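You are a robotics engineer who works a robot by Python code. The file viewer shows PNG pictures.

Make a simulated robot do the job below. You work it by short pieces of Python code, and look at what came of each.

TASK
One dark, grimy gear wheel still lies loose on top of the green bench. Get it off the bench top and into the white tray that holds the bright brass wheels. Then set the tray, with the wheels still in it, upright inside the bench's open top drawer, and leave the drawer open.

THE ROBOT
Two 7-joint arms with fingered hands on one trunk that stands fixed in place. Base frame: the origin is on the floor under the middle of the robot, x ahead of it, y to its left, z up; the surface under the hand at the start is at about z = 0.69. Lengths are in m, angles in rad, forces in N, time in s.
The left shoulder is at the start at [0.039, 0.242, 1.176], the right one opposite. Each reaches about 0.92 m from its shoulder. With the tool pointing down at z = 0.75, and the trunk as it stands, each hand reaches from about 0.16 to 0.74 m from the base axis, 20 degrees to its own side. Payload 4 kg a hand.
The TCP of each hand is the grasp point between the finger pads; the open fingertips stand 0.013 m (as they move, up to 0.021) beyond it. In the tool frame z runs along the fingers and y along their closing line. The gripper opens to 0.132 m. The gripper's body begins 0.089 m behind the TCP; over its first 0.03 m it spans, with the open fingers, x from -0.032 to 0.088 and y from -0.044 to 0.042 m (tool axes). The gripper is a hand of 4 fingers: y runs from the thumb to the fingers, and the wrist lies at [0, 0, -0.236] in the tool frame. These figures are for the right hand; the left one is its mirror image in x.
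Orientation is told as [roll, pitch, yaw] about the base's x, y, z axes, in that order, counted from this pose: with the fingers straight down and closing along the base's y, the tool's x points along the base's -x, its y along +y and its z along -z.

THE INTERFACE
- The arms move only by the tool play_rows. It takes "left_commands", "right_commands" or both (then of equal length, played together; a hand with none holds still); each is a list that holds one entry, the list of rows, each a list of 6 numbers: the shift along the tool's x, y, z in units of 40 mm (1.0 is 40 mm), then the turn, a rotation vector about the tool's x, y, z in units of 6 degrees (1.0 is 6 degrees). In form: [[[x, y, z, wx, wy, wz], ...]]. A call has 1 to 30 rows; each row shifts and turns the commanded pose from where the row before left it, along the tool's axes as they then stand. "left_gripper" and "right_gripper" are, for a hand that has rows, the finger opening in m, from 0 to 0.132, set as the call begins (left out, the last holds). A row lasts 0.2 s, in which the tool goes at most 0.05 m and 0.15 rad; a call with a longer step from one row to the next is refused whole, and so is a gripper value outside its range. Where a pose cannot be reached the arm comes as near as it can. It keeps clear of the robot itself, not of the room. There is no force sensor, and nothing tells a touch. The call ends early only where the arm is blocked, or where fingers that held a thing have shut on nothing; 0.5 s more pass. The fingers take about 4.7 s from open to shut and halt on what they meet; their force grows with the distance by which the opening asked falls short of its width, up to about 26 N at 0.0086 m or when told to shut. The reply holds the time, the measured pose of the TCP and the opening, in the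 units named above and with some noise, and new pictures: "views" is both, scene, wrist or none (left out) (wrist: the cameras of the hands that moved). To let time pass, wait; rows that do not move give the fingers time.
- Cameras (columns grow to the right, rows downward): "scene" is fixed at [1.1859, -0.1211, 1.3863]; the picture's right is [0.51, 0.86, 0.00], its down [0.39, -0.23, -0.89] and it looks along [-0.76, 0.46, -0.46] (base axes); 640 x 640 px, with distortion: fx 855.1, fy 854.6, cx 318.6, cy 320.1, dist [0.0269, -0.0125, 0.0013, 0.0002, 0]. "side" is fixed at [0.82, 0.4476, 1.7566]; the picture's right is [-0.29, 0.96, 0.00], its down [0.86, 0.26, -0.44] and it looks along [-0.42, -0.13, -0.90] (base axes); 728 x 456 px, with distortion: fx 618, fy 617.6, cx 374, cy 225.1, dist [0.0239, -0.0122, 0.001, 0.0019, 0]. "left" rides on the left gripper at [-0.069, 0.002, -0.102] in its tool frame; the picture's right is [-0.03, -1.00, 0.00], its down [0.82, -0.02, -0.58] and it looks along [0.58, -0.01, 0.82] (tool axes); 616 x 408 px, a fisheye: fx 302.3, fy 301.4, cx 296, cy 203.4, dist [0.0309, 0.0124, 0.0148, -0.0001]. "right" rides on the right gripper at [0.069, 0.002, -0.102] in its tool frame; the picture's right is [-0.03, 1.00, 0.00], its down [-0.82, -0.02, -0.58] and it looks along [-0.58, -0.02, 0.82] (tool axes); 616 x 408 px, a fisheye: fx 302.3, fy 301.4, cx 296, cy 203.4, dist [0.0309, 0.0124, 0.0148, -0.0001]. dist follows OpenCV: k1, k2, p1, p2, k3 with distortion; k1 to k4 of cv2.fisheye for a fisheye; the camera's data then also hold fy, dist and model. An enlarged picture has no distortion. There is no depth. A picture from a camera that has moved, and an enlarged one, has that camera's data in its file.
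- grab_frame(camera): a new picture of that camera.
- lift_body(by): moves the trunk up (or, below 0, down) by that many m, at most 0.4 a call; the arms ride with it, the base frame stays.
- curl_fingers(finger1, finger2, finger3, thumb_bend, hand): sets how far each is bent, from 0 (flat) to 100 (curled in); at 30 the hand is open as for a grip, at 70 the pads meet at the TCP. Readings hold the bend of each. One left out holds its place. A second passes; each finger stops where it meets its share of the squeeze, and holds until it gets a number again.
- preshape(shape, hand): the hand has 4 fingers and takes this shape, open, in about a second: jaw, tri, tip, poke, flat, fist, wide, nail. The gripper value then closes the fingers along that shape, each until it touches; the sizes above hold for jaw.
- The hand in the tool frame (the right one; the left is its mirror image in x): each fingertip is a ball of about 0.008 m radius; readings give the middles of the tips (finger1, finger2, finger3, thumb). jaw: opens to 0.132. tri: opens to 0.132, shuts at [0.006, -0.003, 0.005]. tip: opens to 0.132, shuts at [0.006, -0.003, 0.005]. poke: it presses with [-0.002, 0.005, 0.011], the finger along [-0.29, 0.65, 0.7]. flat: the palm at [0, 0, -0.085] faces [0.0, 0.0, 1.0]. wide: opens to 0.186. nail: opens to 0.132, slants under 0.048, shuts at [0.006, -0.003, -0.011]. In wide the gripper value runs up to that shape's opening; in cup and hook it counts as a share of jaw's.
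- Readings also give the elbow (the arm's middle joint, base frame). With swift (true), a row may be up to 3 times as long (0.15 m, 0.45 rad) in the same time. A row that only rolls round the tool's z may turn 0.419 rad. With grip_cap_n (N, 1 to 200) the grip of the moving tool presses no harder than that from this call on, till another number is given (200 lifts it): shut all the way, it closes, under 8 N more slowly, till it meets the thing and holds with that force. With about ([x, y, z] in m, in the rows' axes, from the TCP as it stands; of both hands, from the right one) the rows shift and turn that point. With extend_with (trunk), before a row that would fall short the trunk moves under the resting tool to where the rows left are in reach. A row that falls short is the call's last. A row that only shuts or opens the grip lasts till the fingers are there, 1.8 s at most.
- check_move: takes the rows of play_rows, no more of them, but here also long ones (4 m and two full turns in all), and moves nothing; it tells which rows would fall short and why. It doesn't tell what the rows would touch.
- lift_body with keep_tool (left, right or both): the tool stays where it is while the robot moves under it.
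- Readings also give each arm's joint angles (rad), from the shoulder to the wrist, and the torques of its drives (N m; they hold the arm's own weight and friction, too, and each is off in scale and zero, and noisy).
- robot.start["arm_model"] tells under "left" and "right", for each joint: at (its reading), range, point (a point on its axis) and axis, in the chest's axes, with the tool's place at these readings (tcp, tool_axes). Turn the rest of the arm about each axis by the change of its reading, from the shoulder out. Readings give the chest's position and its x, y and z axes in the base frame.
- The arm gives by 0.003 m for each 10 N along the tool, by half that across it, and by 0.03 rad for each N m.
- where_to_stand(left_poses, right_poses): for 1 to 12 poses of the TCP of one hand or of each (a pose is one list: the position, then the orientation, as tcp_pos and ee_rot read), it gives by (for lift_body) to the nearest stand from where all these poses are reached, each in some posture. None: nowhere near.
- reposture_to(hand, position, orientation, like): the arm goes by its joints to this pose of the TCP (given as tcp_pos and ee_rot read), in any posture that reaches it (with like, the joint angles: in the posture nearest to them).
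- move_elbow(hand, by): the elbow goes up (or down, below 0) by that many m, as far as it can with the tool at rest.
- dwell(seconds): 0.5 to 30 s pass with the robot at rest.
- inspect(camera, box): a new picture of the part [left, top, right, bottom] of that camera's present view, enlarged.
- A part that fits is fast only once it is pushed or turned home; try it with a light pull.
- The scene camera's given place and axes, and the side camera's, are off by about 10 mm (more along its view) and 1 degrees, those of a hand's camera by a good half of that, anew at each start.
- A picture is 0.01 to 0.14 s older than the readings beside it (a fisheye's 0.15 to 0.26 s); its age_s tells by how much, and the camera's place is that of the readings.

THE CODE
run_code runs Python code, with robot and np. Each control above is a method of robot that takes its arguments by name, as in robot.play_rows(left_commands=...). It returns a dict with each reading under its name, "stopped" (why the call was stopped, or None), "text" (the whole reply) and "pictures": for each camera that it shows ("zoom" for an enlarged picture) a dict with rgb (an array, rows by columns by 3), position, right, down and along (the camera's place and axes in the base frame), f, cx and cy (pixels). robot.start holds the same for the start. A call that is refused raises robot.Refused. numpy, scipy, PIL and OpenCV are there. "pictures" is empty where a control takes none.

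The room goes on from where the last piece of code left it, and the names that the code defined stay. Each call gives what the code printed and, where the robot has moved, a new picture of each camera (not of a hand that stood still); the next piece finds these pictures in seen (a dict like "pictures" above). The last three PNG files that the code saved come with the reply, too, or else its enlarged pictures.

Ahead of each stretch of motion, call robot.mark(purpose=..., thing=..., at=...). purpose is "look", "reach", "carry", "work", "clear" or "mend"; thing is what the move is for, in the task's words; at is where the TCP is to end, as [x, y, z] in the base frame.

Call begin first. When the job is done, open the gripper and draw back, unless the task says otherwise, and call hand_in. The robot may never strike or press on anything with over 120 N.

Request:
begin()

```text
The code runs in /workdir/runs/start0.
time_s: 0.0
left_tcp_pos: [0.4004, 0.5441, 1.1462]
left_ee_rot: [0.0, 0.001, 0.0]
left_finger_gap: 0.1319
left_shape: jaw
left_bend: [30.0, 30.0, 30.0, 30.0]
left_fingertips: [[-0.0182, 0.0738, 0.0049], [0.0181, 0.0745, 0.0044], [0.018, -0.0741, 0.0049], [-0.0182, -0.0739, 0.0047]]
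left_joint angles: [0.016, 1.995, 0.236, 1.62, -1.136, 1.709, -1.428]
left_joint torques: [11.39, 13.34, 9.78, -2.52, 0.0, -0.04, 0.04]
left_elbow: [0.0771, 0.5638, 1.3265]
right_tcp_pos: [0.465, 0.0745, 1.0897]
right_ee_rot: [0.001, 0.0, 0.001]
right_finger_gap: 0.1317
right_shape: jaw
right_bend: [30.0, 30.0, 30.0, 30.0]
right_fingertips: [[0.0181, 0.074, 0.005], [-0.0181, 0.0739, 0.0056], [-0.018, -0.0743, 0.0049], [0.018, -0.074, 0.0049]]
right_joint angles: [1.646, 0.002, -1.127, 1.443, 1.513, -2.011, -0.141]
right_joint torques: [16.63, -0.82, 8.64, 0.99, -0.21, -0.33, 0.43]
right_elbow: [0.3924, -0.2201, 1.1904]
trunk travel left (down, up): [-0.403, 0.352]
chest position: [0.0187, -0.0006, 1.176]
chest axes: [[0.9973, 0.0004, -0.0733], [-0.0004, 1.0, -0.0001], [0.0733, 0.0001, 0.9973]]
at 0 s; pictures: scene, right, left, side
```

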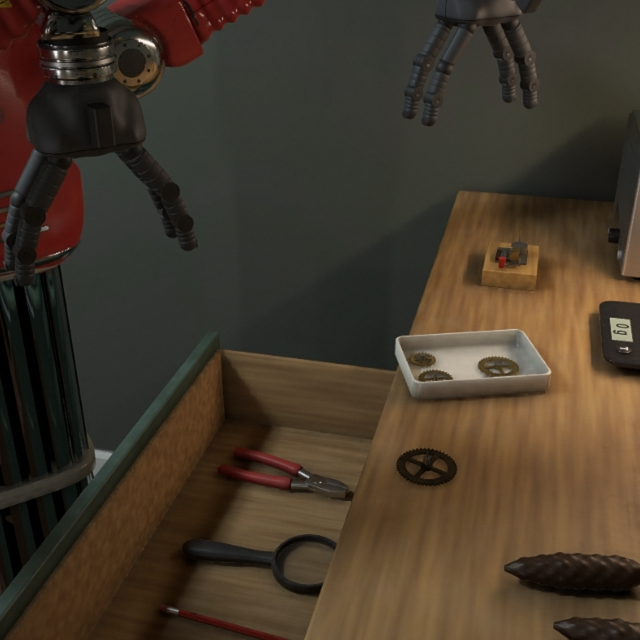

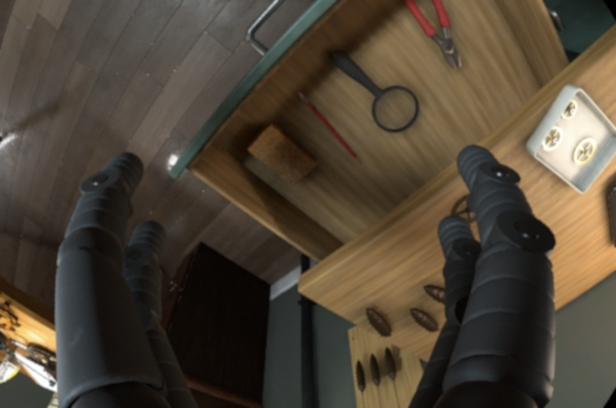

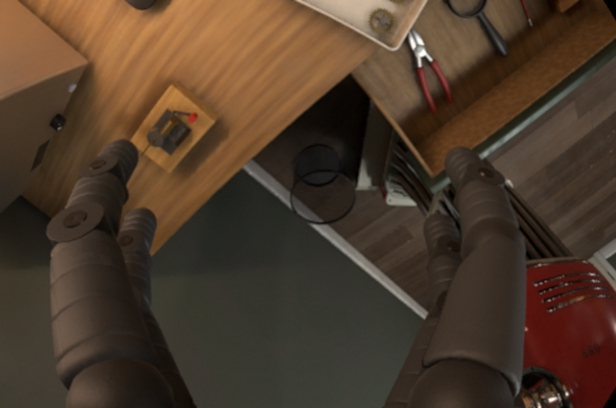

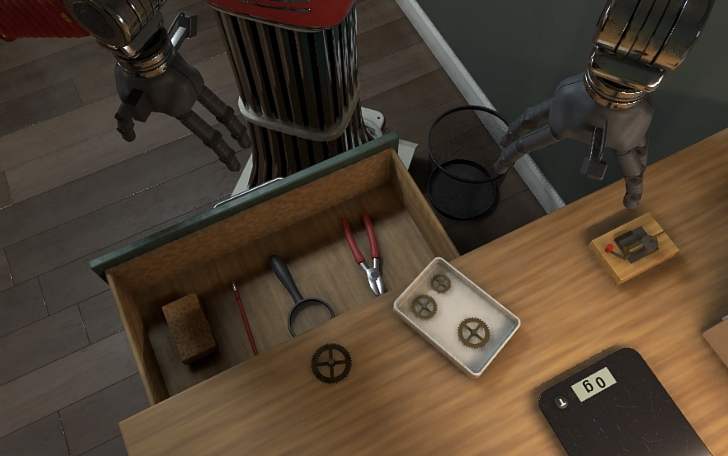

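```python
import pickle
print(robot.start.keys())
print(robot.start['arm_model'])
for k,v in robot.start['pictures'].items():
    print(k,{a:b for a,b in v.items() if a!='rgb'})
z1=robot.inspect(camera='side',box=[280,230,540,400])
z2=robot.inspect(camera='scene',box=[370,300,570,500])
z3=robot.inspect(camera='side',box=[80,120,480,430])
print(z1['text'])
print({a:b for a,b in z1['pictures']['zoom'].items() if a!='rgb'})
```

```text
dict_keys(['stopped', 'text', 'time_s', 'left_tcp_pos', 'left_ee_rot', 'left_finger_gap', 'left_shape', 'left_bend', 'left_fingertips', 'left_joint angles', 'left_joint torques', 'left_elbow', 'right_tcp_pos', 'right_ee_rot', 'right_finger_gap', 'right_shape', 'right_bend', 'right_fingertips', 'right_joint angles', 'right_joint torques', 'right_elbow', 'trunk travel left (down, up)', 'chest position', 'chest axes', 'pictures', 'arm_model'])
{'left': {'at': [0.01641, 1.99439, 0.23579, 1.61967, -1.13586, 1.70903, -1.42716], 'range': [[-1.15192, 2.96706], [-0.40143, 2.56563], [-2.56563, 2.56563], [0.03491, 2.51327], [-2.86234, 2.86234], [-2.00713, 2.00713], [-3.00197, 3.00197]], 'point': [[0.019, 0.1703, 0.0015], [0.019, 0.2423, 0.0015], [0.0182, 0.339, 0.0451], [0.0463, 0.5617, 0.1539], [0.1486, 0.575, 0.1887], [0.3634, 0.5438, 0.2352], [0.3675, 0.5438, 0.1803]], 'axis': [[0.0, -1.0, -0.0001], [0.9999, 0.0, 0.0172], [0.0071, -0.9116, -0.411], [0.2488, 0.3997, -0.8823], [-0.9677, 0.1404, -0.2093], [0.1413, 0.9899, 0.0107], [-0.0734, -0.0003, 0.9973]], 'slides': [False, False, False, False, False, False, False], 'tcp': [0.3808, 0.5439, -0.0005], 'tool_axes': [[-0.9973, -0.0014, -0.0734], [-0.0014, 1.0, 0.0002], [0.0734, 0.0003, -0.9973]]}, 'right': {'at': [1.64515, 0.00122, -1.12766, 1.44339, 1.51233, -2.01062, -0.1419], 'range': [[-1.15192, 2.96706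], [-0.40143, 2.56563], [-2.56563, 2.56563], [0.03491, 2.51327], [-2.86234, 2.86234], [-2.00713, 2.00713], [-3.00197, 3.00197]], 'point': [[0.019, -0.1705, 0.0014], [0.019, -0.2425, 0.0014], [0.1247, -0.2426, 0.0094], [0.3706, -0.215, 0.0412], [0.4112, -0.125, 0.0871], [0.4325, 0.0738, 0.1834], [0.4365, 0.0738, 0.1285]], 'axis': [[0.0, -1.0, -0.0001], [0.0751, 0.0001, -0.9972], [0.9972, -0.0012, 0.0751], [-0.0683, -0.4289, 0.9008], [0.0957, 0.8959, 0.4338], [0.9874, -0.1407, 0.0727], [0.0734, -0.0002, -0.9973]], 'slides': [False, False, False, False, False, False, False], 'tcp': [0.4498, 0.0738, -0.0523], 'tool_axes': [[-0.9973, -0.0007, -0.0734], [-0.0007, 1.0, -0.0002], [0.0734, -0.0002, -0.9973]]}}
scene {'position': array([ 1.1859, -0.1211,  1.3863]), 'right': array([0.5119, 0.8591, 0.    ]), 'down': array([ 0.3928, -0.234 , -0.8894]), 'along': array([-0.764 ,  0.4552, -0.4572]), 'f': 855.1, 'cx': 318.6, 'cy': 320.1, 'fy': 854.6, 'dist': array([ 0.0269, -0.0125,  0.0013,  0.0002,  0.    ]), 'model': 'radial', 'age_s': 0.109}
right {'position': array([0.3964, 0.0755, 1.1911]), 'right': array([ 2.390e-02,  9.997e-01, -8.000e-04]), 'down': array([ 0.8165, -0.0191,  0.5771]), 'along': array([ 0.577 , -0.0146, -0.8167]), 'f': 302.3, 'cx': 296.0, 'cy': 203.4, 'fy': 301.4, 'dist': array([ 0.0309,  0.0124,  0.0148, -0.0001]), 'model': 'fisheye', 'age_s': 0.24}
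left {'position': array([0.4699, 0.547 , 1.249 ]), 'right': array([ 0.027 , -0.9996, -0.    ]), 'down': array([-0.8154, -0.0221,  0.5784]), 'along': array([-0.5782, -0.0156, -0.8157]), 'f': 302.3, 'cx': 296.0, 'cy': 203.4, 'fy': 301.4, 'dist': array([ 0.0309,  0.0124,  0.0148, -0.0001]), 'model': 'fisheye', 'age_s': 0.209}
side {'position': array([0.82  , 0.4476, 1.7566]), 'right': array([-0.2943,  0.9557,  0.    ]), 'down': array([ 0.8603,  0.2649, -0.4355]), 'along': array([-0.4162, -0.1282, -0.9002]), 'f': 618.0, 'cx': 374.0, 'cy': 225.1, 'fy': 617.6, 'dist': array([ 0.0239, -0.0122,  0.001 ,  0.0019,  0.    ]), 'model': 'radial', 'age_s': 0.081}
2.67 times; it has an f, cx and cy of its own
{'position': array([0.82  , 0.4476, 1.7566]), 'right': array([-0.2943,  0.9557,  0.    ]), 'down': array([ 0.8603,  0.2649, -0.4355]), 'along': array([-0.4162, -0.1282, -0.9002]), 'f': 1651.3, 'cx': 268.5, 'cy': -13.1, 'age_s': 0.081}
at 0 s; pictures: 002_zoom.png, 003_zoom.png, 004_zoom.png
```

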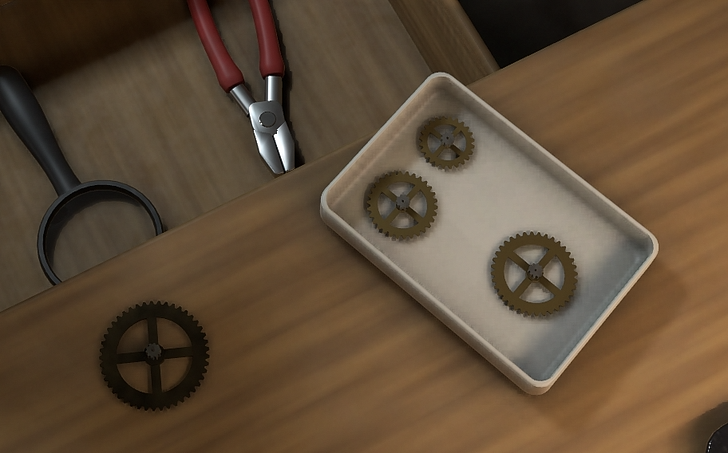

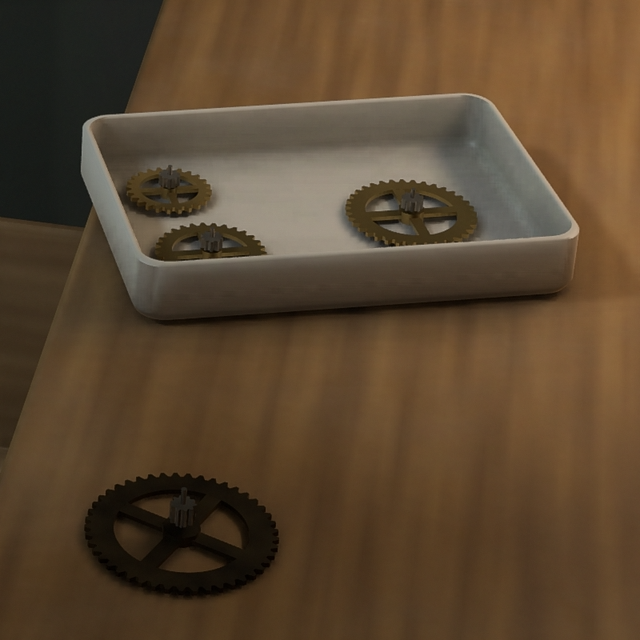

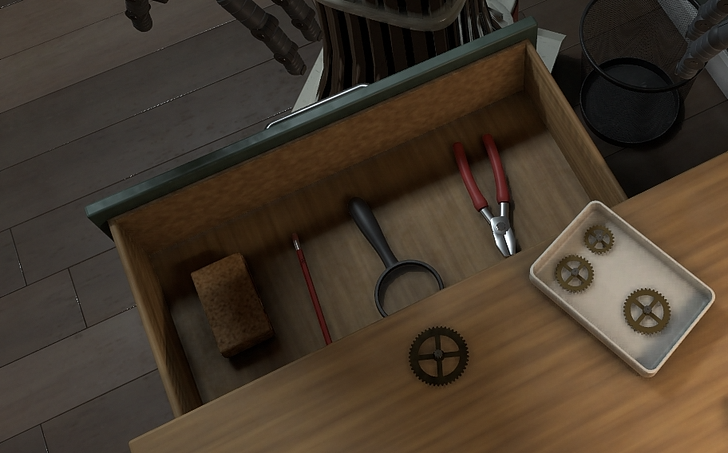

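```python
import cv2
from PIL import Image, ImageDraw
from scipy.spatial.transform import Rotation as Rot
np.set_printoptions(precision=4,suppress=True,linewidth=150)
def camR(c): return np.array([c['right'],c['down'],c['along']],float)
def Kof(c): return np.array([[c['f'],0,c['cx']],[0,c.get('fy',c['f']),c['cy']],[0,0,1.]])
def ray(c,uv):
    p=np.array(uv,float).reshape(1,1,2)
    m=c.get('model')
    if m=='fisheye': n=cv2.fisheye.undistortPoints(p,Kof(c),np.array(c['dist'],float))[0,0]
    elif m=='radial': n=cv2.undistortPoints(p,Kof(c),np.array(c['dist'],float))[0,0]
    else: n=np.array([(uv[0]-c['cx'])/c['f'],(uv[1]-c['cy'])/c.get('fy',c['f'])])
    d=camR(c).T@np.array([n[0],n[1],1.]); return np.array(c['position'],float),d/np.linalg.norm(d)
def proj(c,P):
    P=np.atleast_2d(np.array(P,float)); X=(P-c['position'])@camR(c).T
    m=c.get('model')
    if m=='fisheye': return cv2.fisheye.projectPoints(X.reshape(-1,1,3),np.zeros(3),np.zeros(3),Kof(c),np.array(c['dist'],float))[0].reshape(-1,2)
    d=np.array(c['dist'],float) if m=='radial' else np.zeros(5)
    return cv2.projectPoints(X,np.zeros(3),np.zeros(3),Kof(c),d)[0].reshape(-1,2)
def onz(c,uv,z):
    o,d=ray(c,uv); return o+d*(z-o[2])/d[2]
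def tri(obs):
    A=np.zeros((3,3));b=np.zeros(3);rs=[]
    for c,uv in obs:
        o,d=ray(c,uv);M=np.eye(3)-np.outer(d,d);A+=M;b+=M@o;rs.append((o,M))
    P=np.linalg.solve(A,b); return P,np.array([np.linalg.norm(M@(P-o)) for o,M in rs])
S=robot.start['pictures']
Z1,Z2,Z3=[z['pictures']['zoom'] for z in (z1,z2,z3)]
print('gear',tri([(Z1,(155,356)),(Z2,(182,534))]))
for n,a,b in [('A',(440,72),(88,119)),('B',(322,205),(146,264)),('C',(539,388),(577,233)),('D',(657,243),(481,95))]:
    print(n,tri([(Z1,a),(Z2,b)]))
def zoom(cam,box):
    return robot.inspect(camera=cam,box=list(box))['pictures']['zoom']
ZR=zoom('right',[380,20,616,260])
ZL=zoom('left',[280,0,560,190])
ZS=zoom('scene',[0,300,440,640])
```

```text
gear (array([0.6393, 0.3285, 0.8616]), array([0.0026, 0.0026]))
A (array([0.442 , 0.4337, 0.8886]), array([0.0007, 0.0007]))
B (array([0.5368, 0.3913, 0.8865]), array([0.0004, 0.0004]))
C (array([0.6023, 0.5287, 0.8914]), array([0.0024, 0.0024]))
D (array([0.507 , 0.5719, 0.8915]), array([0.0019, 0.0019]))
at 0 s; pictures: 005_zoom.png, 006_zoom.png, 007_zoom.png
```

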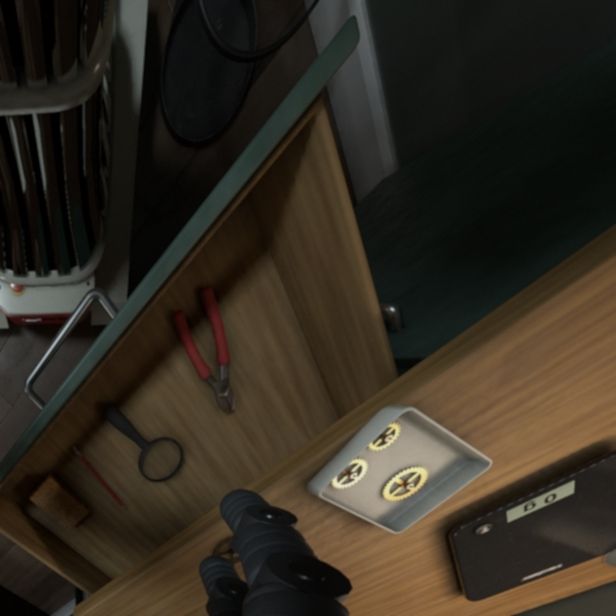

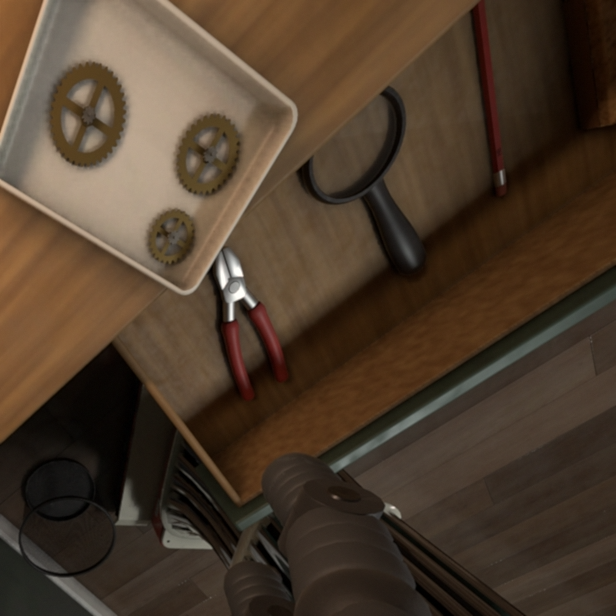

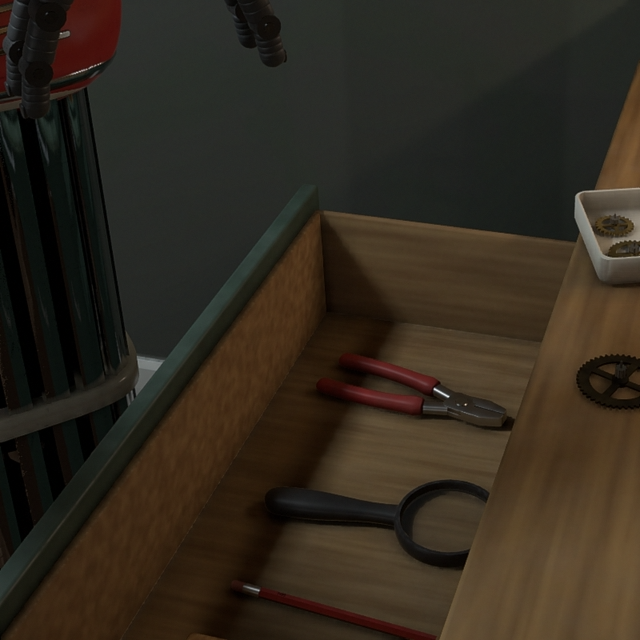

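```python
for z in (ZR,ZL,ZS): print({a:b for a,b in z.items() if a!='rgb'})
def tool_R(rpy):
    return Rot.from_euler('xyz',rpy).as_matrix()@np.diag([-1.,1,-1])
def tips(r,h):
    return np.array(r[h+'_tcp_pos'])+np.array(r[h+'_fingertips'])@tool_R(r[h+'_ee_rot']).T
def draw(c,pts,name,r=3,lines=(),scale=1):
    im=Image.fromarray(np.array(c['rgb']).astype(np.uint8))
    if scale!=1: im=im.resize((int(im.width*scale),int(im.height*scale)),Image.LANCZOS)
    d=ImageDraw.Draw(im)
    if len(pts):
      for u,v in proj(c,pts):
        u=(u+.5)*scale-.5;v=(v+.5)*scale-.5
        d.ellipse([u-r,v-r,u+r,v+r],outline=(0,255,0))
    for L in lines:
        q=(proj(c,L)+.5)*scale-.5; d.line([tuple(x) for x in q],fill=(0,255,255))
    im.save(name)
def gam(c,g=0.6):
    c=dict(c); c['rgb']=(255*(np.array(c['rgb'])/255.)**g).astype(np.uint8); return c
T=np.vstack([tips(robot.start,'left'),tips(robot.start,'right')])
print(T)
Za=zoom('scene',[390,0,550,160]); Zb=zoom('scene',[0,100,220,320]); Zc=zoom('side',[470,100,670,225]); Zd=zoom('side',[90,75,270,188])
draw(gam(Za),T,'a.png');draw(gam(Zb),T,'b.png');draw(gam(Zc),T,'c.png');draw(gam(Zd),T,'d.png')
im=Image.new('RGB',(728,912));im.paste(Image.open('c.png'),(0,0));im.paste(Image.open('d.png'),(0,456));
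import os
os.remove('c.png');os.remove('d.png');im.save('cd.png')
for z in (Za,Zb,Zc,Zd): print(proj(z,T).round(1).tolist())
```

```text
{'position': array([0.3964, 0.0755, 1.1911]), 'right': array([ 0.0239,  0.9997, -0.0008]), 'down': array([ 0.8165, -0.0191,  0.5771]), 'along': array([ 0.577 , -0.0146, -0.8167]), 'f': 254.0, 'cx': 71.0, 'cy': 544.7, 'age_s': 0.24}
{'position': array([0.4699, 0.547 , 1.249 ]), 'right': array([ 0.027 , -0.9996, -0.    ]), 'down': array([-0.8154, -0.0221,  0.5784]), 'along': array([-0.5782, -0.0156, -0.8157]), 'f': 441.2, 'cx': 26.8, 'cy': 545.2, 'age_s': 0.209}
{'position': array([ 1.1859, -0.1211,  1.3863]), 'right': array([0.5119, 0.8591, 0.    ]), 'down': array([ 0.3928, -0.234 , -0.8894]), 'along': array([-0.764 ,  0.4552, -0.4572]), 'f': 1246.9, 'cx': 463.0, 'cy': 167.9, 'age_s': 0.109}
[[0.4186 0.6179 1.1413]
 [0.3823 0.6186 1.1418]
 [0.3824 0.47   1.1413]
 [0.4186 0.4702 1.1415]
 [0.4468 0.1485 1.0848]
 [0.483  0.1484 1.0842]
 [0.4831 0.0002 1.0847]
 [0.4471 0.0005 1.0847]]
[[516.6, 431.4], [437.6, 405.6], [47.0, 467.7], [122.7, 494.1], [-895.0, 926.9], [-836.5, 978.2], [-1485.3, 1110.7], [-1523.9, 1052.7]]
[[1507.4, 23.5], [1450.1, 4.7], [1166.5, 49.8], [1221.5, 69.0], [482.8, 383.2], [525.2, 420.4], [54.2, 516.6], [26.2, 474.5]]
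[[558.0, 350.2], [575.3, 254.0], [116.5, 139.8], [93.6, 230.4], [-837.3, 151.1], [-877.1, 235.3], [-1260.7, 130.1], [-1214.1, 51.2]]
[[2137.4, 487.9], [2156.6, 381.6], [1649.2, 255.4], [1623.9, 355.5], [594.6, 267.9], [550.6, 360.9], [126.6, 244.6], [178.0, 157.4]]
at 0 s; pictures: a.png, b.png, cd.png
```

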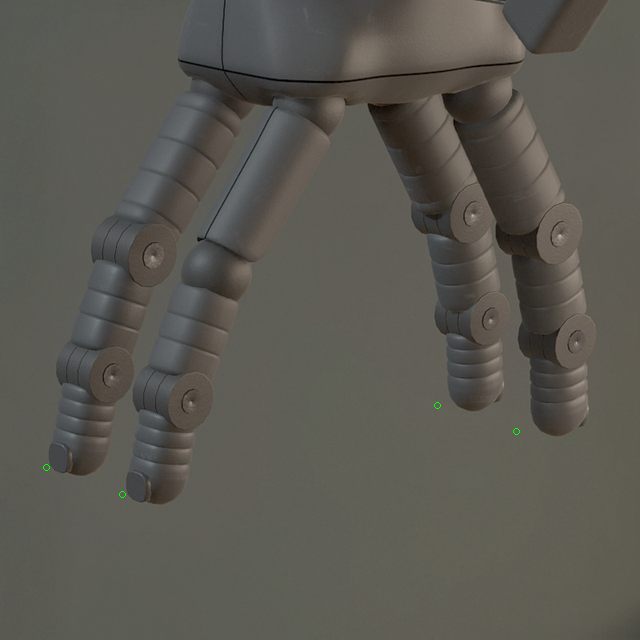

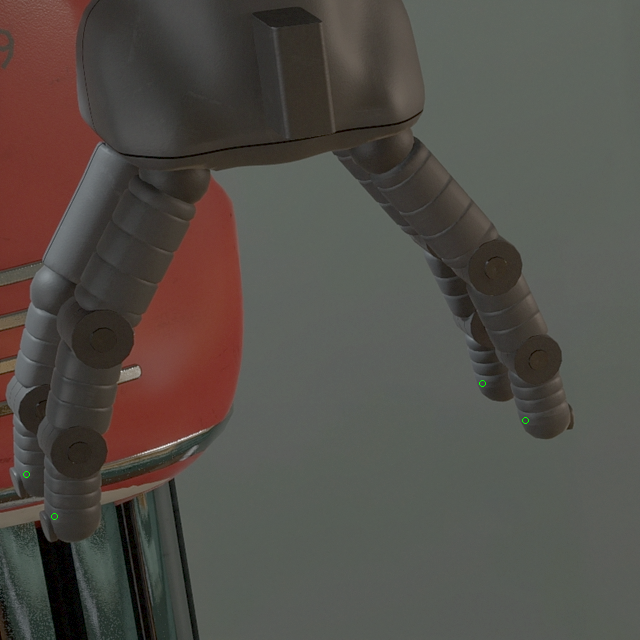

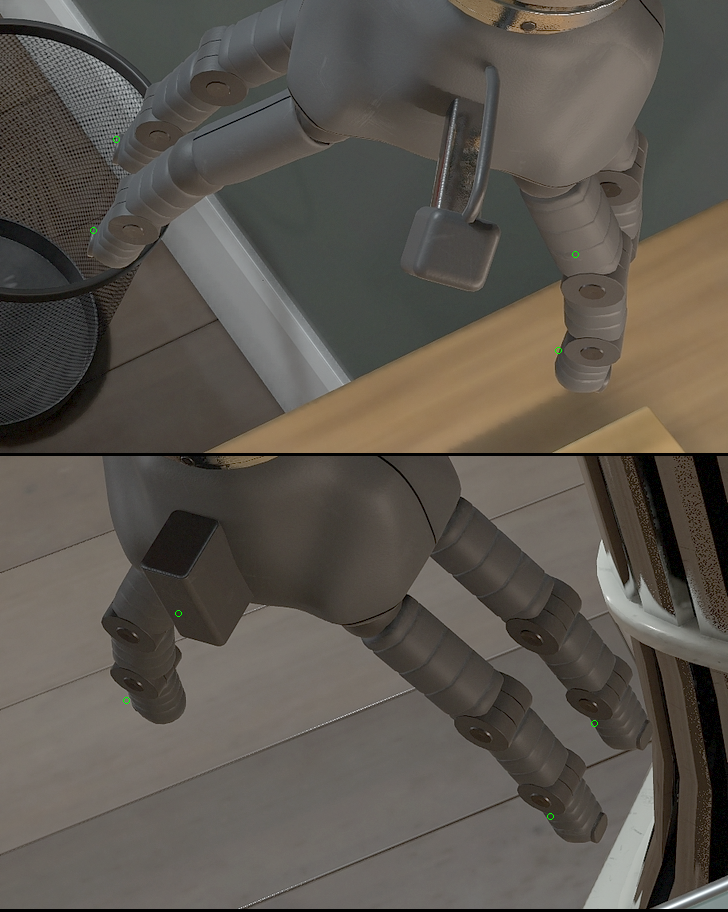

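```python
def grid(c,name,step=50,g=0.6,scale=1):
    im=Image.fromarray(gam(c,g)['rgb'])
    if scale!=1: im=im.resize((int(im.width*scale),int(im.height*scale)),Image.LANCZOS)
    im.save(name)
Ze=zoom('side',[380,245,530,385]); grid(Ze,'a.png')
Zf=zoom('side',[215,195,405,365]); grid(Zf,'b.png')
Zg=zoom('scene',[150,420,370,640]); grid(Zg,'c.png')
```

```text
at 0 s; pictures: a.png, b.png, c.png
```

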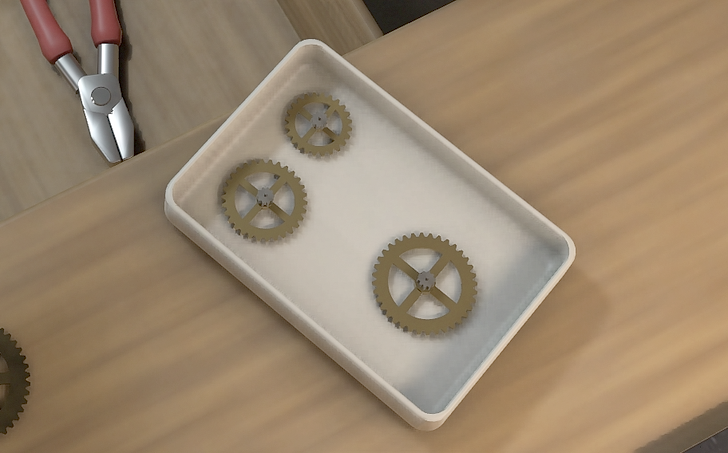

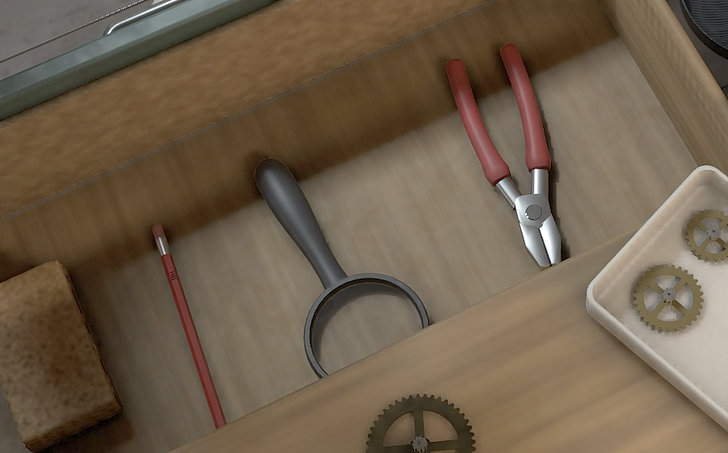

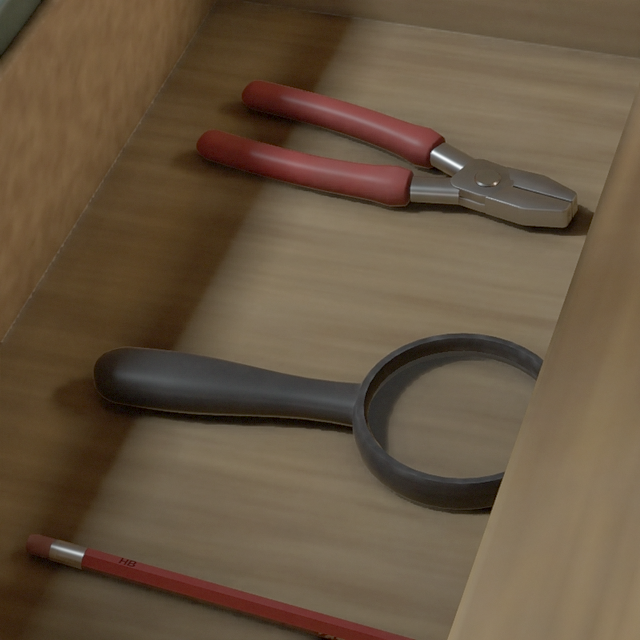

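```python
Zh=zoom('right',[230,0,480,200]); grid(Zh,'a.png')
Zi=zoom('right',[500,70,616,210]); grid(Zi,'b.png')
Zj=zoom('right',[150,110,400,330]); grid(Zj,'c.png')
```

```text
at 0 s; pictures: a.png, b.png, c.png
```

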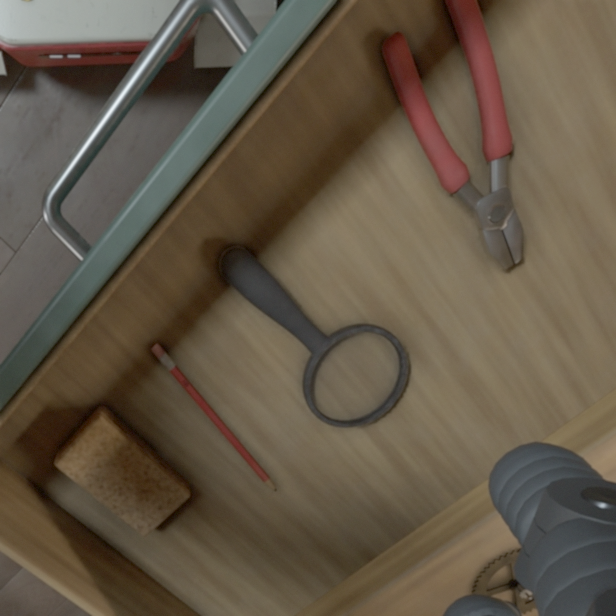

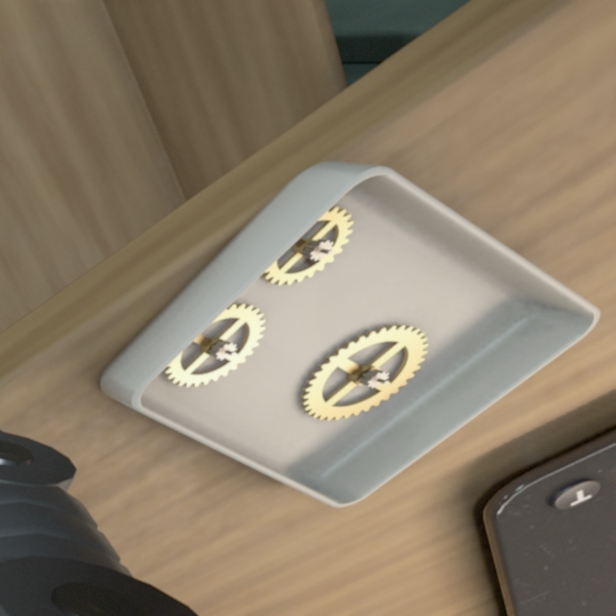

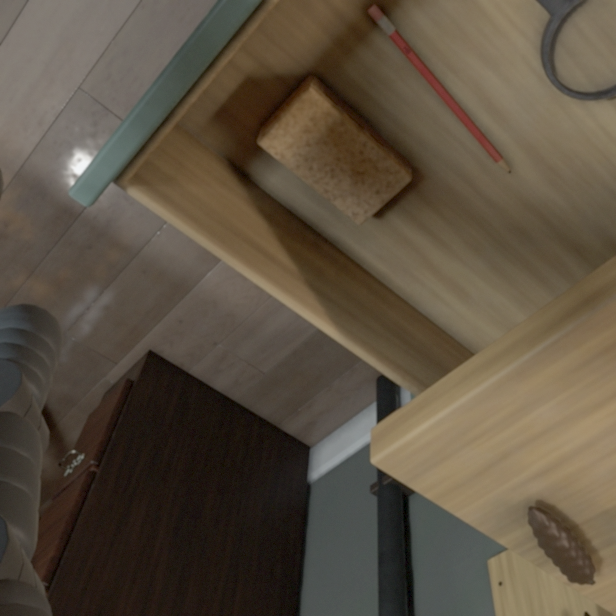

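```python
def circ(c,P,r,n=40):
    P=np.array(P,float); d=P-c['position']; L=np.linalg.norm(d); d/=L
    a=np.cross(d,[1,0.1,0]);a/=np.linalg.norm(a);b=np.cross(d,a)
    t=np.linspace(0,2*np.pi,n); return P+r*(np.outer(np.cos(t),a)+np.outer(np.sin(t),b))
HZ={}
for h in ('left','right'):
    ims=[]
    for k,box in enumerate(([70,130,200,260],[400,130,530,260])):
        z=zoom(h,box);HZ[h,k]=z
        Tt=tips(robot.start,h)
        draw(gam(z,0.5),Tt,'t.png',lines=[circ(z,p,0.008) for p in Tt]); ims.append(Image.open('t.png').copy())
        print(h,k,proj(z,Tt).round(1).tolist())
    im=Image.new('RGB',(1232,616));im.paste(ims[0],(0,0));im.paste(ims[1],(616,0));os.remove('t.png');im.save(h+'.png')
Zk=zoom('left',[300,0,460,120]); grid(Zk,'c.png')
```

```text
left 0 [[309.0, 146.3], [393.6, 404.6], [1518.1, 425.2], [1624.3, 179.8]]
left 1 [[-995.7, 151.3], [-913.4, 402.4], [180.4, 422.5], [283.7, 183.8]]
right 0 [[1635.5, 147.8], [1535.4, 403.1], [404.1, 426.6], [300.5, 178.5]]
right 1 [[294.6, 152.7], [197.3, 401.0], [-903.1, 423.8], [-1003.9, 182.6]]
at 0 s; pictures: left.png, right.png, c.png
```

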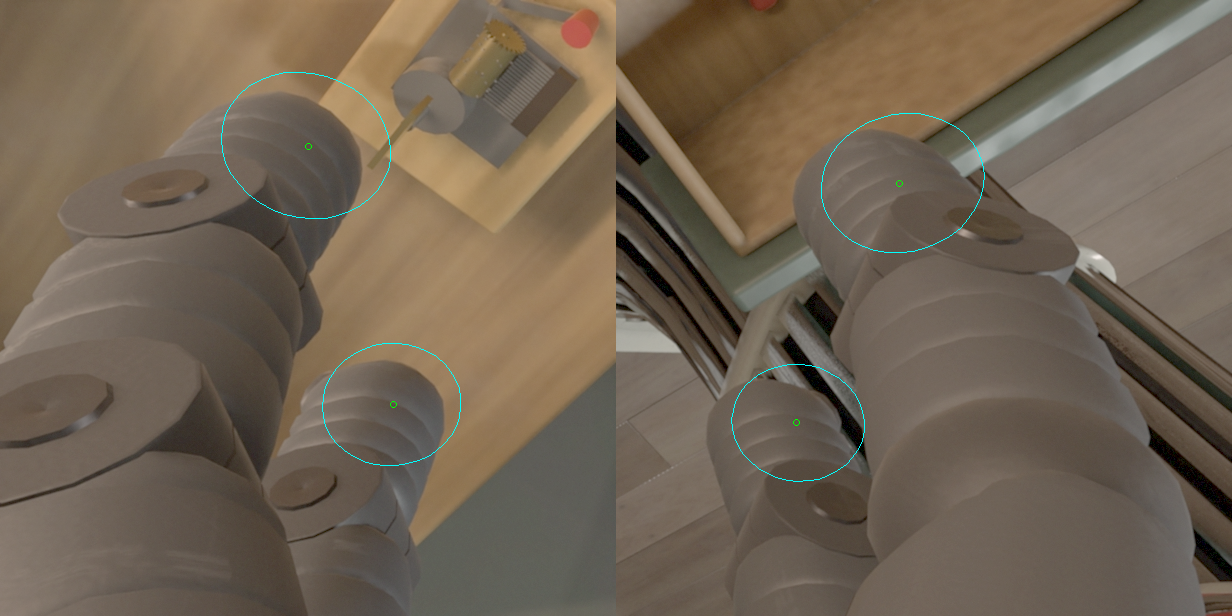

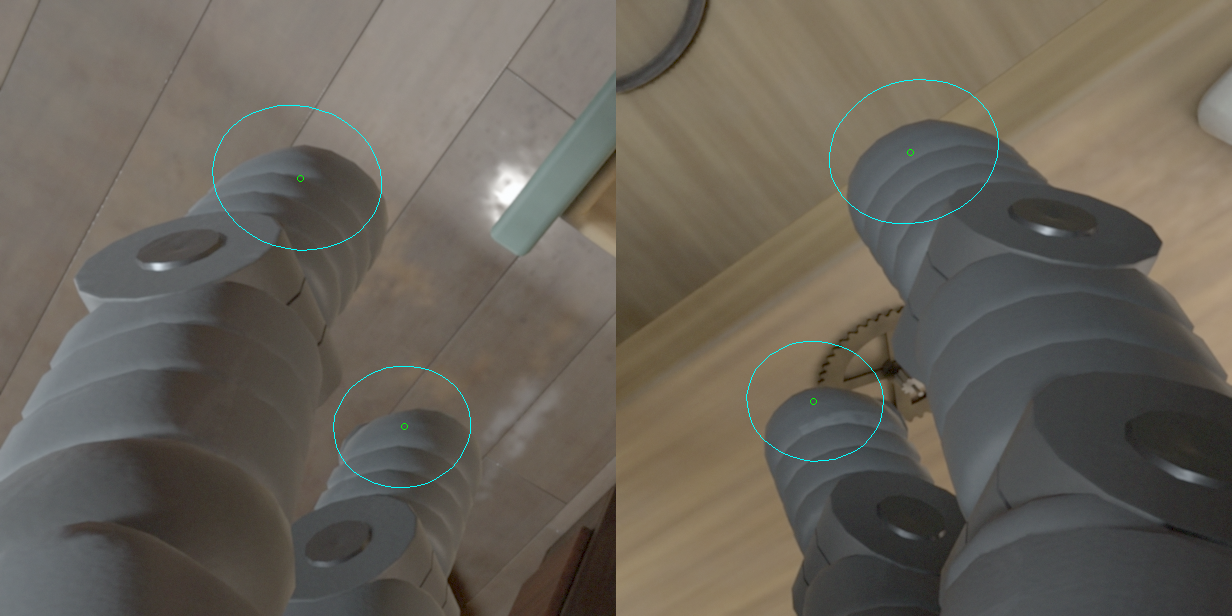

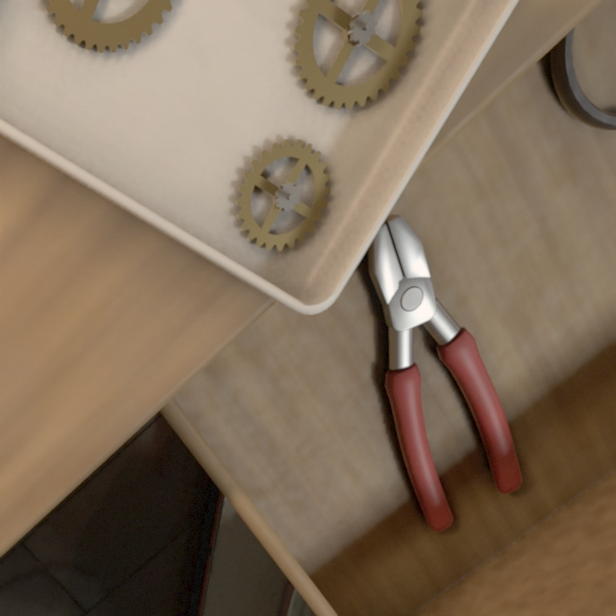

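```python
from scipy.optimize import least_squares
CAMS=['scene','side','left','right']
CORR={k:np.zeros(6) for k in CAMS}
def fix(c,name,x=None):
    x=CORR[name] if x is None else x
    R=camR(c); U,_,Vt=np.linalg.svd(R);R=U@Vt
    R2=Rot.from_rotvec(x[3:]).as_matrix()@R
    d=dict(c); d['position']=np.array(c['position'])+R.T@x[:3]; d['right'],d['down'],d['along']=R2
    return d
TL=tips(robot.start,'left');TR=tips(robot.start,'right')
known=[('scene',Za,TL[0],(557,411),3),('scene',Za,TL[1],(474,387),3),('scene',Za,TL[2],(82,449),3),('scene',Za,TL[3],(158,477),3),
('scene',Zb,TR[0],(499,379),3),('scene',Zb,TR[1],(546,415),3),('scene',Zb,TR[2],(73,517),3),
('side',Zc,TL[0],(581,368),3),('side',Zc,TL[2],(137,153),4),('side',Zc,TL[3],(113,245),3),
('side',Zd,TR[0],(624,272),3),('side',Zd,TR[1],(579,364),3),('side',Zd,TR[2],(163,246),3),
('left',HZ['left',0],TL[0],(280,166),6),('left',HZ['left',0],TL[1],(375.6,422.6),6),('left',HZ['left',1],TL[2],(156.4,437.5),6),('left',HZ['left',1],TL[3],(256.7,199.8),6),
('right',HZ['right',0],TR[2],(415,470.6),6),('right',HZ['right',0],TR[3],(304.5,220.5),6),('right',HZ['right',1],TR[0],(312.6,194.7),6),('right',HZ['right',1],TR[1],(215.3,447),6)]
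pts={
'pivot':[('side',Zf,(534.5,212)),('side',Ze,(101,96)),('scene',Zg,(487,176)),('right',Zh,(499,213)),('left',Zk,(411,298))],
'ferrule':[('side',Zf,(163,245)),('scene',Zg,(67,553)),('right',Zh,(167,362)),('right',Zj,(387,26)),('left',ZL,(500,178))],
'big':[('side',Ze,(425,280)),('scene',Z2,(413,196)),('right',Zi,(380,380)),('left',ZL,(88,113))],
'med':[('side',Ze,(265,195)),('scene',Z2,(211,233)),('right',Zi,(227,352)),('left',Zk,(363,27))],
'small':[('side',Ze,(319,121)),('scene',Z2,(171,174)),('right',Zi,(322,251)),('left',Zk,(287,197))],
'dark':[('side',Z1,(153,351)),('scene',Z2,(184,500)),('right',HZ['right',1],(300,388))],
'cork1':[('side',Zf,(57,261)),('right',Zj,(313,76))],
'cork2':[('side',Zf,(118,400)),('right',Zj,(412,177))],
'benchcorner':[('side',Z3,(130,441)),('right',Zj,(372,460))],
'frontR':[('side',Z3,(86,206)),('right',Zj,(70,191))],
'h1':[('side',Zf,(454,61)),('scene',Zg,(200,143)),('left',Zk,(511,490)),('right',Zh,(391,36))],
'h2':[('side',Zf,(507,46)),('scene',Zg,(245,92)),('left',Zk,(442,528))],
'trayA':[('side',Ze,(309,41)),('scene',Z2,(88,119)),('left',Zk,(314,311)),('right',Zi,(379,170))],
'trayB':[('side',Ze,(167,195)),('scene',Z2,(146,263)),('left',ZL,(295,113)),('right',Zi,(136,401))],
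'trayC':[('side',Ze,(431,419)),('scene',Z2,(575,234)),('right',Zi,(340,504))],
'trayD':[('side',Ze,(573,250)),('scene',Z2,(481,96)),('right',Zi,(597,316))],
}
def BA(verbose=True):
    names=list(pts)
    P0=np.array([tri([(fix(c,n),uv) for n,c,uv in pts[k]])[0] for k in names])
    def res(x,split=False):
        cc={k:x[6*i:6*i+6] for i,k in enumerate(CAMS)};P=x[24:].reshape(-1,3);r=[];lab=[]
        for k in CAMS:
            s=1 if k in('scene','side') else .55
            r+=list(cc[k]/(s*np.array([.007,.007,.012,.012,.012,.012])))
        for n,c,p,uv,sg in known:
            e=(proj(fix(c,n,cc[n]),p)[0]-uv);r+=list(e/sg);lab.append((n,'k',e))
        for k,p in zip(names,P):
            for n,c,uv in pts[k]:
                e=(proj(fix(c,n,cc[n]),p)[0]-uv);r+=list(e/2.);lab.append((n,k,e))
        return lab if split else np.array(r)
    s=least_squares(res,np.r_[np.concatenate([CORR[k] for k in CAMS]),P0.ravel()],loss='soft_l1',x_scale=0.01)
    for i,k in enumerate(CAMS): CORR[k]=s.x[6*i:6*i+6];print(k,CORR[k])
    cov=np.linalg.inv(s.jac.T@s.jac);sd=np.sqrt(np.diag(cov))[24:].reshape(-1,3)
    PP=dict(zip(names,s.x[24:].reshape(-1,3)))
    for k,d in zip(names,sd): print(k,PP[k],d)
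    if verbose: print([(n,k,e.round(1).tolist()) for n,k,e in res(s.x,True) if np.linalg.norm(e)>3])
    return PP
PP=BA()
```

```text
scene [-0.0048 -0.0053  0.0105  0.0075  0.0038 -0.0011]
side [-0.001  -0.0006 -0.004  -0.0027  0.0075  0.012 ]
left [ 0.0019 -0.0022 -0.0003  0.0015 -0.0076 -0.0055]
right [-0.0007 -0.0048  0.001  -0.0034  0.0059 -0.001 ]
pivot [0.4293 0.3178 0.7068] [0.0018 0.0011 0.002 ]
ferrule [0.5274 0.0829 0.6971] [0.0019 0.0011 0.0022]
big [0.5316 0.5058 0.8752] [0.0012 0.001  0.0012]
med [0.5152 0.4255 0.8751] [0.0011 0.0008 0.0012]
small [0.4716 0.4398 0.8741] [0.0011 0.0008 0.0011]
dark [0.6381 0.3208 0.8762] [0.0012 0.0008 0.0013]
cork1 [0.5608 0.026  0.708 ] [0.0021 0.0044 0.0047]
cork2 [0.6389 0.1039 0.7187] [0.0019 0.0018 0.0037]
benchcorner [0.8051 0.0665 0.8608] [0.0022 0.0015 0.0029]
frontR [ 0.5913 -0.1195  0.8193] [0.0021 0.0024 0.0039]
h1 [0.3325 0.2252 0.6975] [0.002  0.0012 0.0024]
h2 [0.3091 0.2588 0.6977] [0.0021 0.0013 0.0026]
trayA [0.4388 0.426  0.8866] [0.0011 0.0009 0.0011]
trayB [0.5332 0.3833 0.8865] [0.0011 0.0009 0.0012]
trayC [0.5952 0.5224 0.8859] [0.0013 0.0011 0.0016]
trayD [0.5003 0.5656 0.885 ] [0.0014 0.0013 0.0016]
[('scene', 'k', [-4.5, -1.5]), ('side', 'k', [-4.3, 1.4]), ('left', 'k', [-5.1, 0.4]), ('left', 'k', [0.0, -4.1]), ('right', 'k', [-1.5, -3.0]), ('right', 'k', [5.7, 4.5]), ('right', 'k', [-0.3, -6.3]), ('side', 'cork1', [4.8, -0.0]), ('right', 'cork1', [-4.2, 1.3]), ('right', 'trayC', [4.2, 0.8])]
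at 0 s; pictures: none, as the robot has not moved
```

```python
def ortho(c,z,x0,x1,y0,y1,res=0.001,O=np.zeros(2),ang=0.,g=0.6,step=0.05):
    # image: columns along u (x0..x1), rows: v from y1 down to y0
    u=np.arange(x0,x1,res);v=np.arange(y1,y0,-res);U,V=np.meshgrid(u,v)
    ca,sa=np.cos(ang),np.sin(ang)
    P=np.stack([O[0]+U*ca-V*sa,O[1]+U*sa+V*ca,np.full_like(U,z)],-1).reshape(-1,3)
    q=proj(c,P).reshape(U.shape+(2,)).astype(np.float32)
    im=cv2.remap(gam(c,g)['rgb'],q[...,0],q[...,1],cv2.INTER_CUBIC)
    im=Image.fromarray(im);d=ImageDraw.Draw(im,'RGBA')
    for a in np.arange(np.ceil(x0/step)*step,x1,step):
        d.line([((a-x0)/res,0),((a-x0)/res,im.height)],fill=(0,255,255,70));d.text(((a-x0)/res+2,2),'%.2f'%a,fill=(255,255,0,255))
    for b in np.arange(np.ceil(y0/step)*step,y1,step):
        d.line([(0,(y1-b)/res),(im.width,(y1-b)/res)],fill=(0,255,255,70));d.text((2,(y1-b)/res+2),'%.2f'%b,fill=(255,255,0,255))
    return im
ZB=0.860
e1=onz(fix(Z3,'side'),(130,441),ZB);e2=onz(fix(Z3,'side'),(727,152),ZB);e3=onz(fix(S['scene'],'scene'),(459,191),ZB);e4=onz(fix(S['scene'],'scene'),(305,639),ZB)
print(e1,e2,e3,e4)
for a,b in((e1,e2),(e1,e3),(e4,e3)): print(np.degrees(np.arctan2(*(a-b)[[1,0]])))
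ANG=np.arctan2(*(e1-e2)[[1,0]]); O=e1[:2]
ortho(fix(S['side'],'side'),ZB,-0.8,0.1,-0.35,0.35,O=O,ang=ANG).save('a.png')
ortho(fix(S['right'],'right'),0.695,-0.65,0.05,-0.35,0.2,O=O,ang=ANG,res=0.0008).save('b.png')
ortho(fix(Z3,'side'),0.695,-0.65,0.05,-0.35,0.2,O=O,ang=ANG,res=0.0008).save('c.png')
```

```text
[0.8051 0.0659 0.86  ] [0.3254 0.5477 0.86  ] [-0.0039  0.8794  0.86  ] [0.7596 0.1118 0.86  ]
-45.12226401006839
-45.156217322708386
-45.152192835365135
at 0 s; pictures: a.png, b.png, c.png
```

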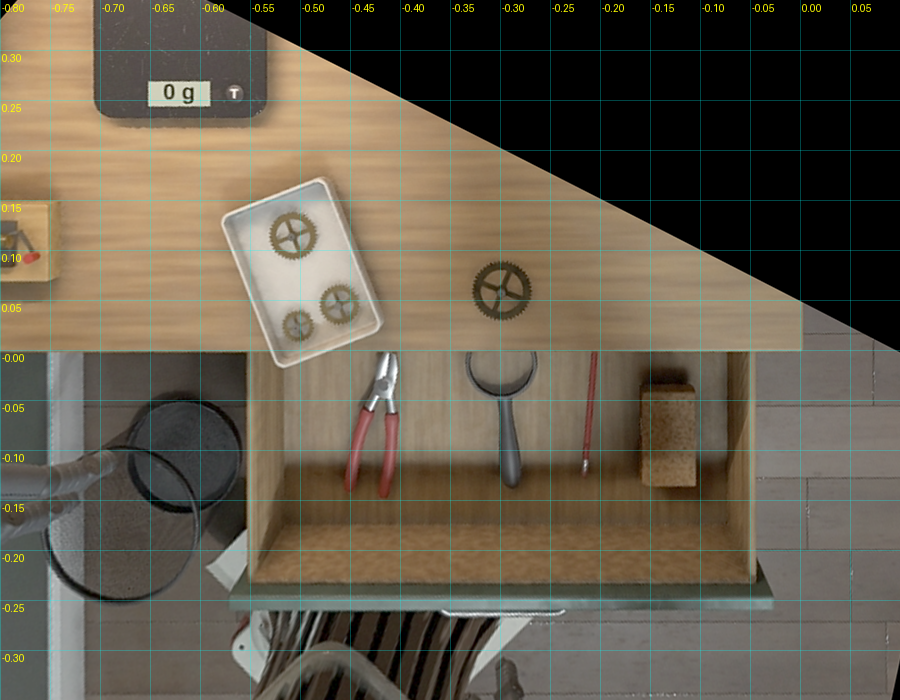

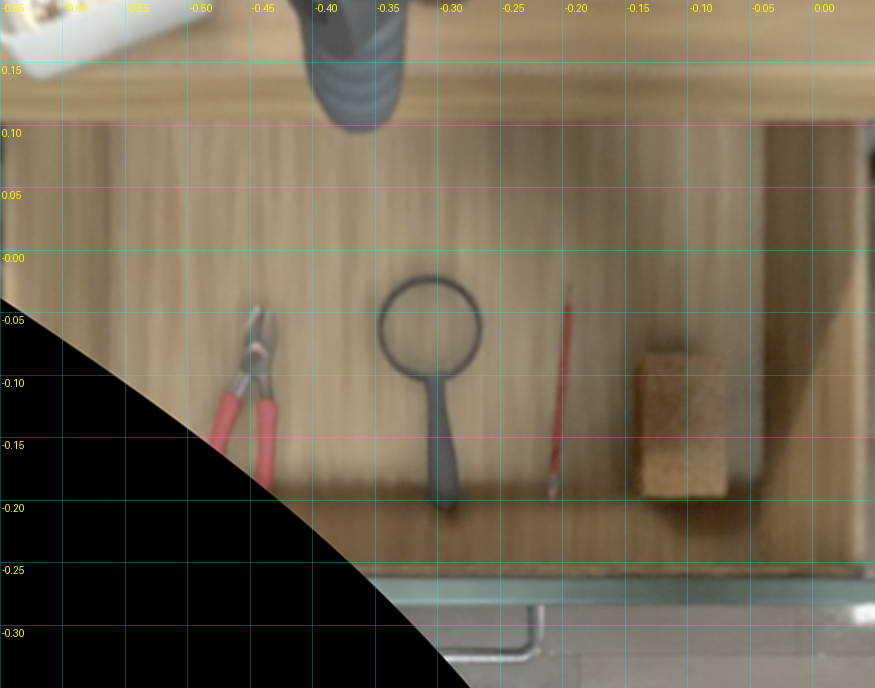

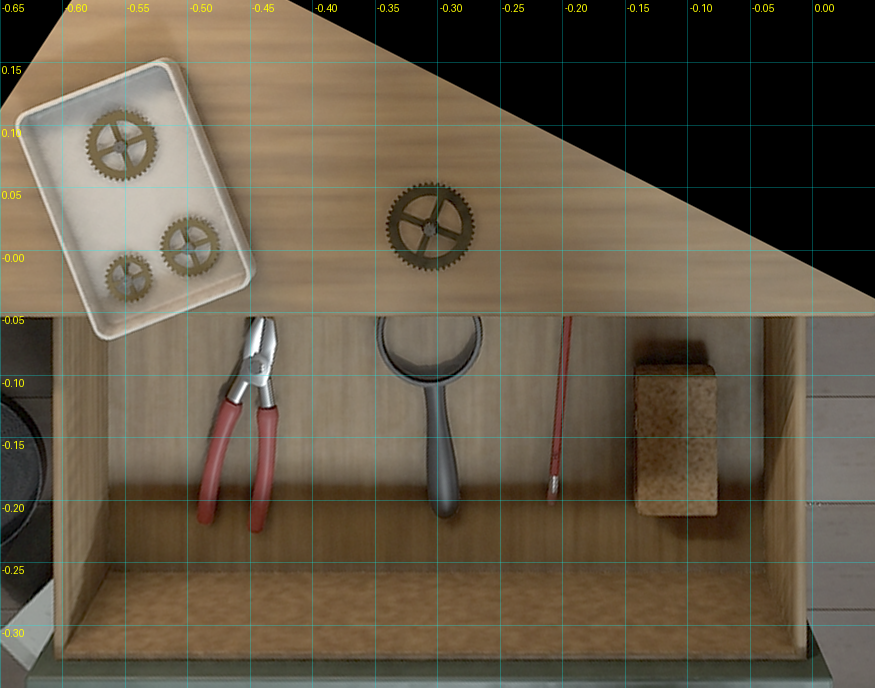

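```python
G1=zoom('scene',[374,412,480,518]); grid(G1,'a.png',g=0.45)
H1=zoom('scene',[0,0,300,300]); grid(H1,'b.png',g=0.5)
H2=zoom('side',[20,0,320,188]); grid(H2,'c.png',g=0.5)
```

```text
at 0 s; pictures: a.png, b.png, c.png
```

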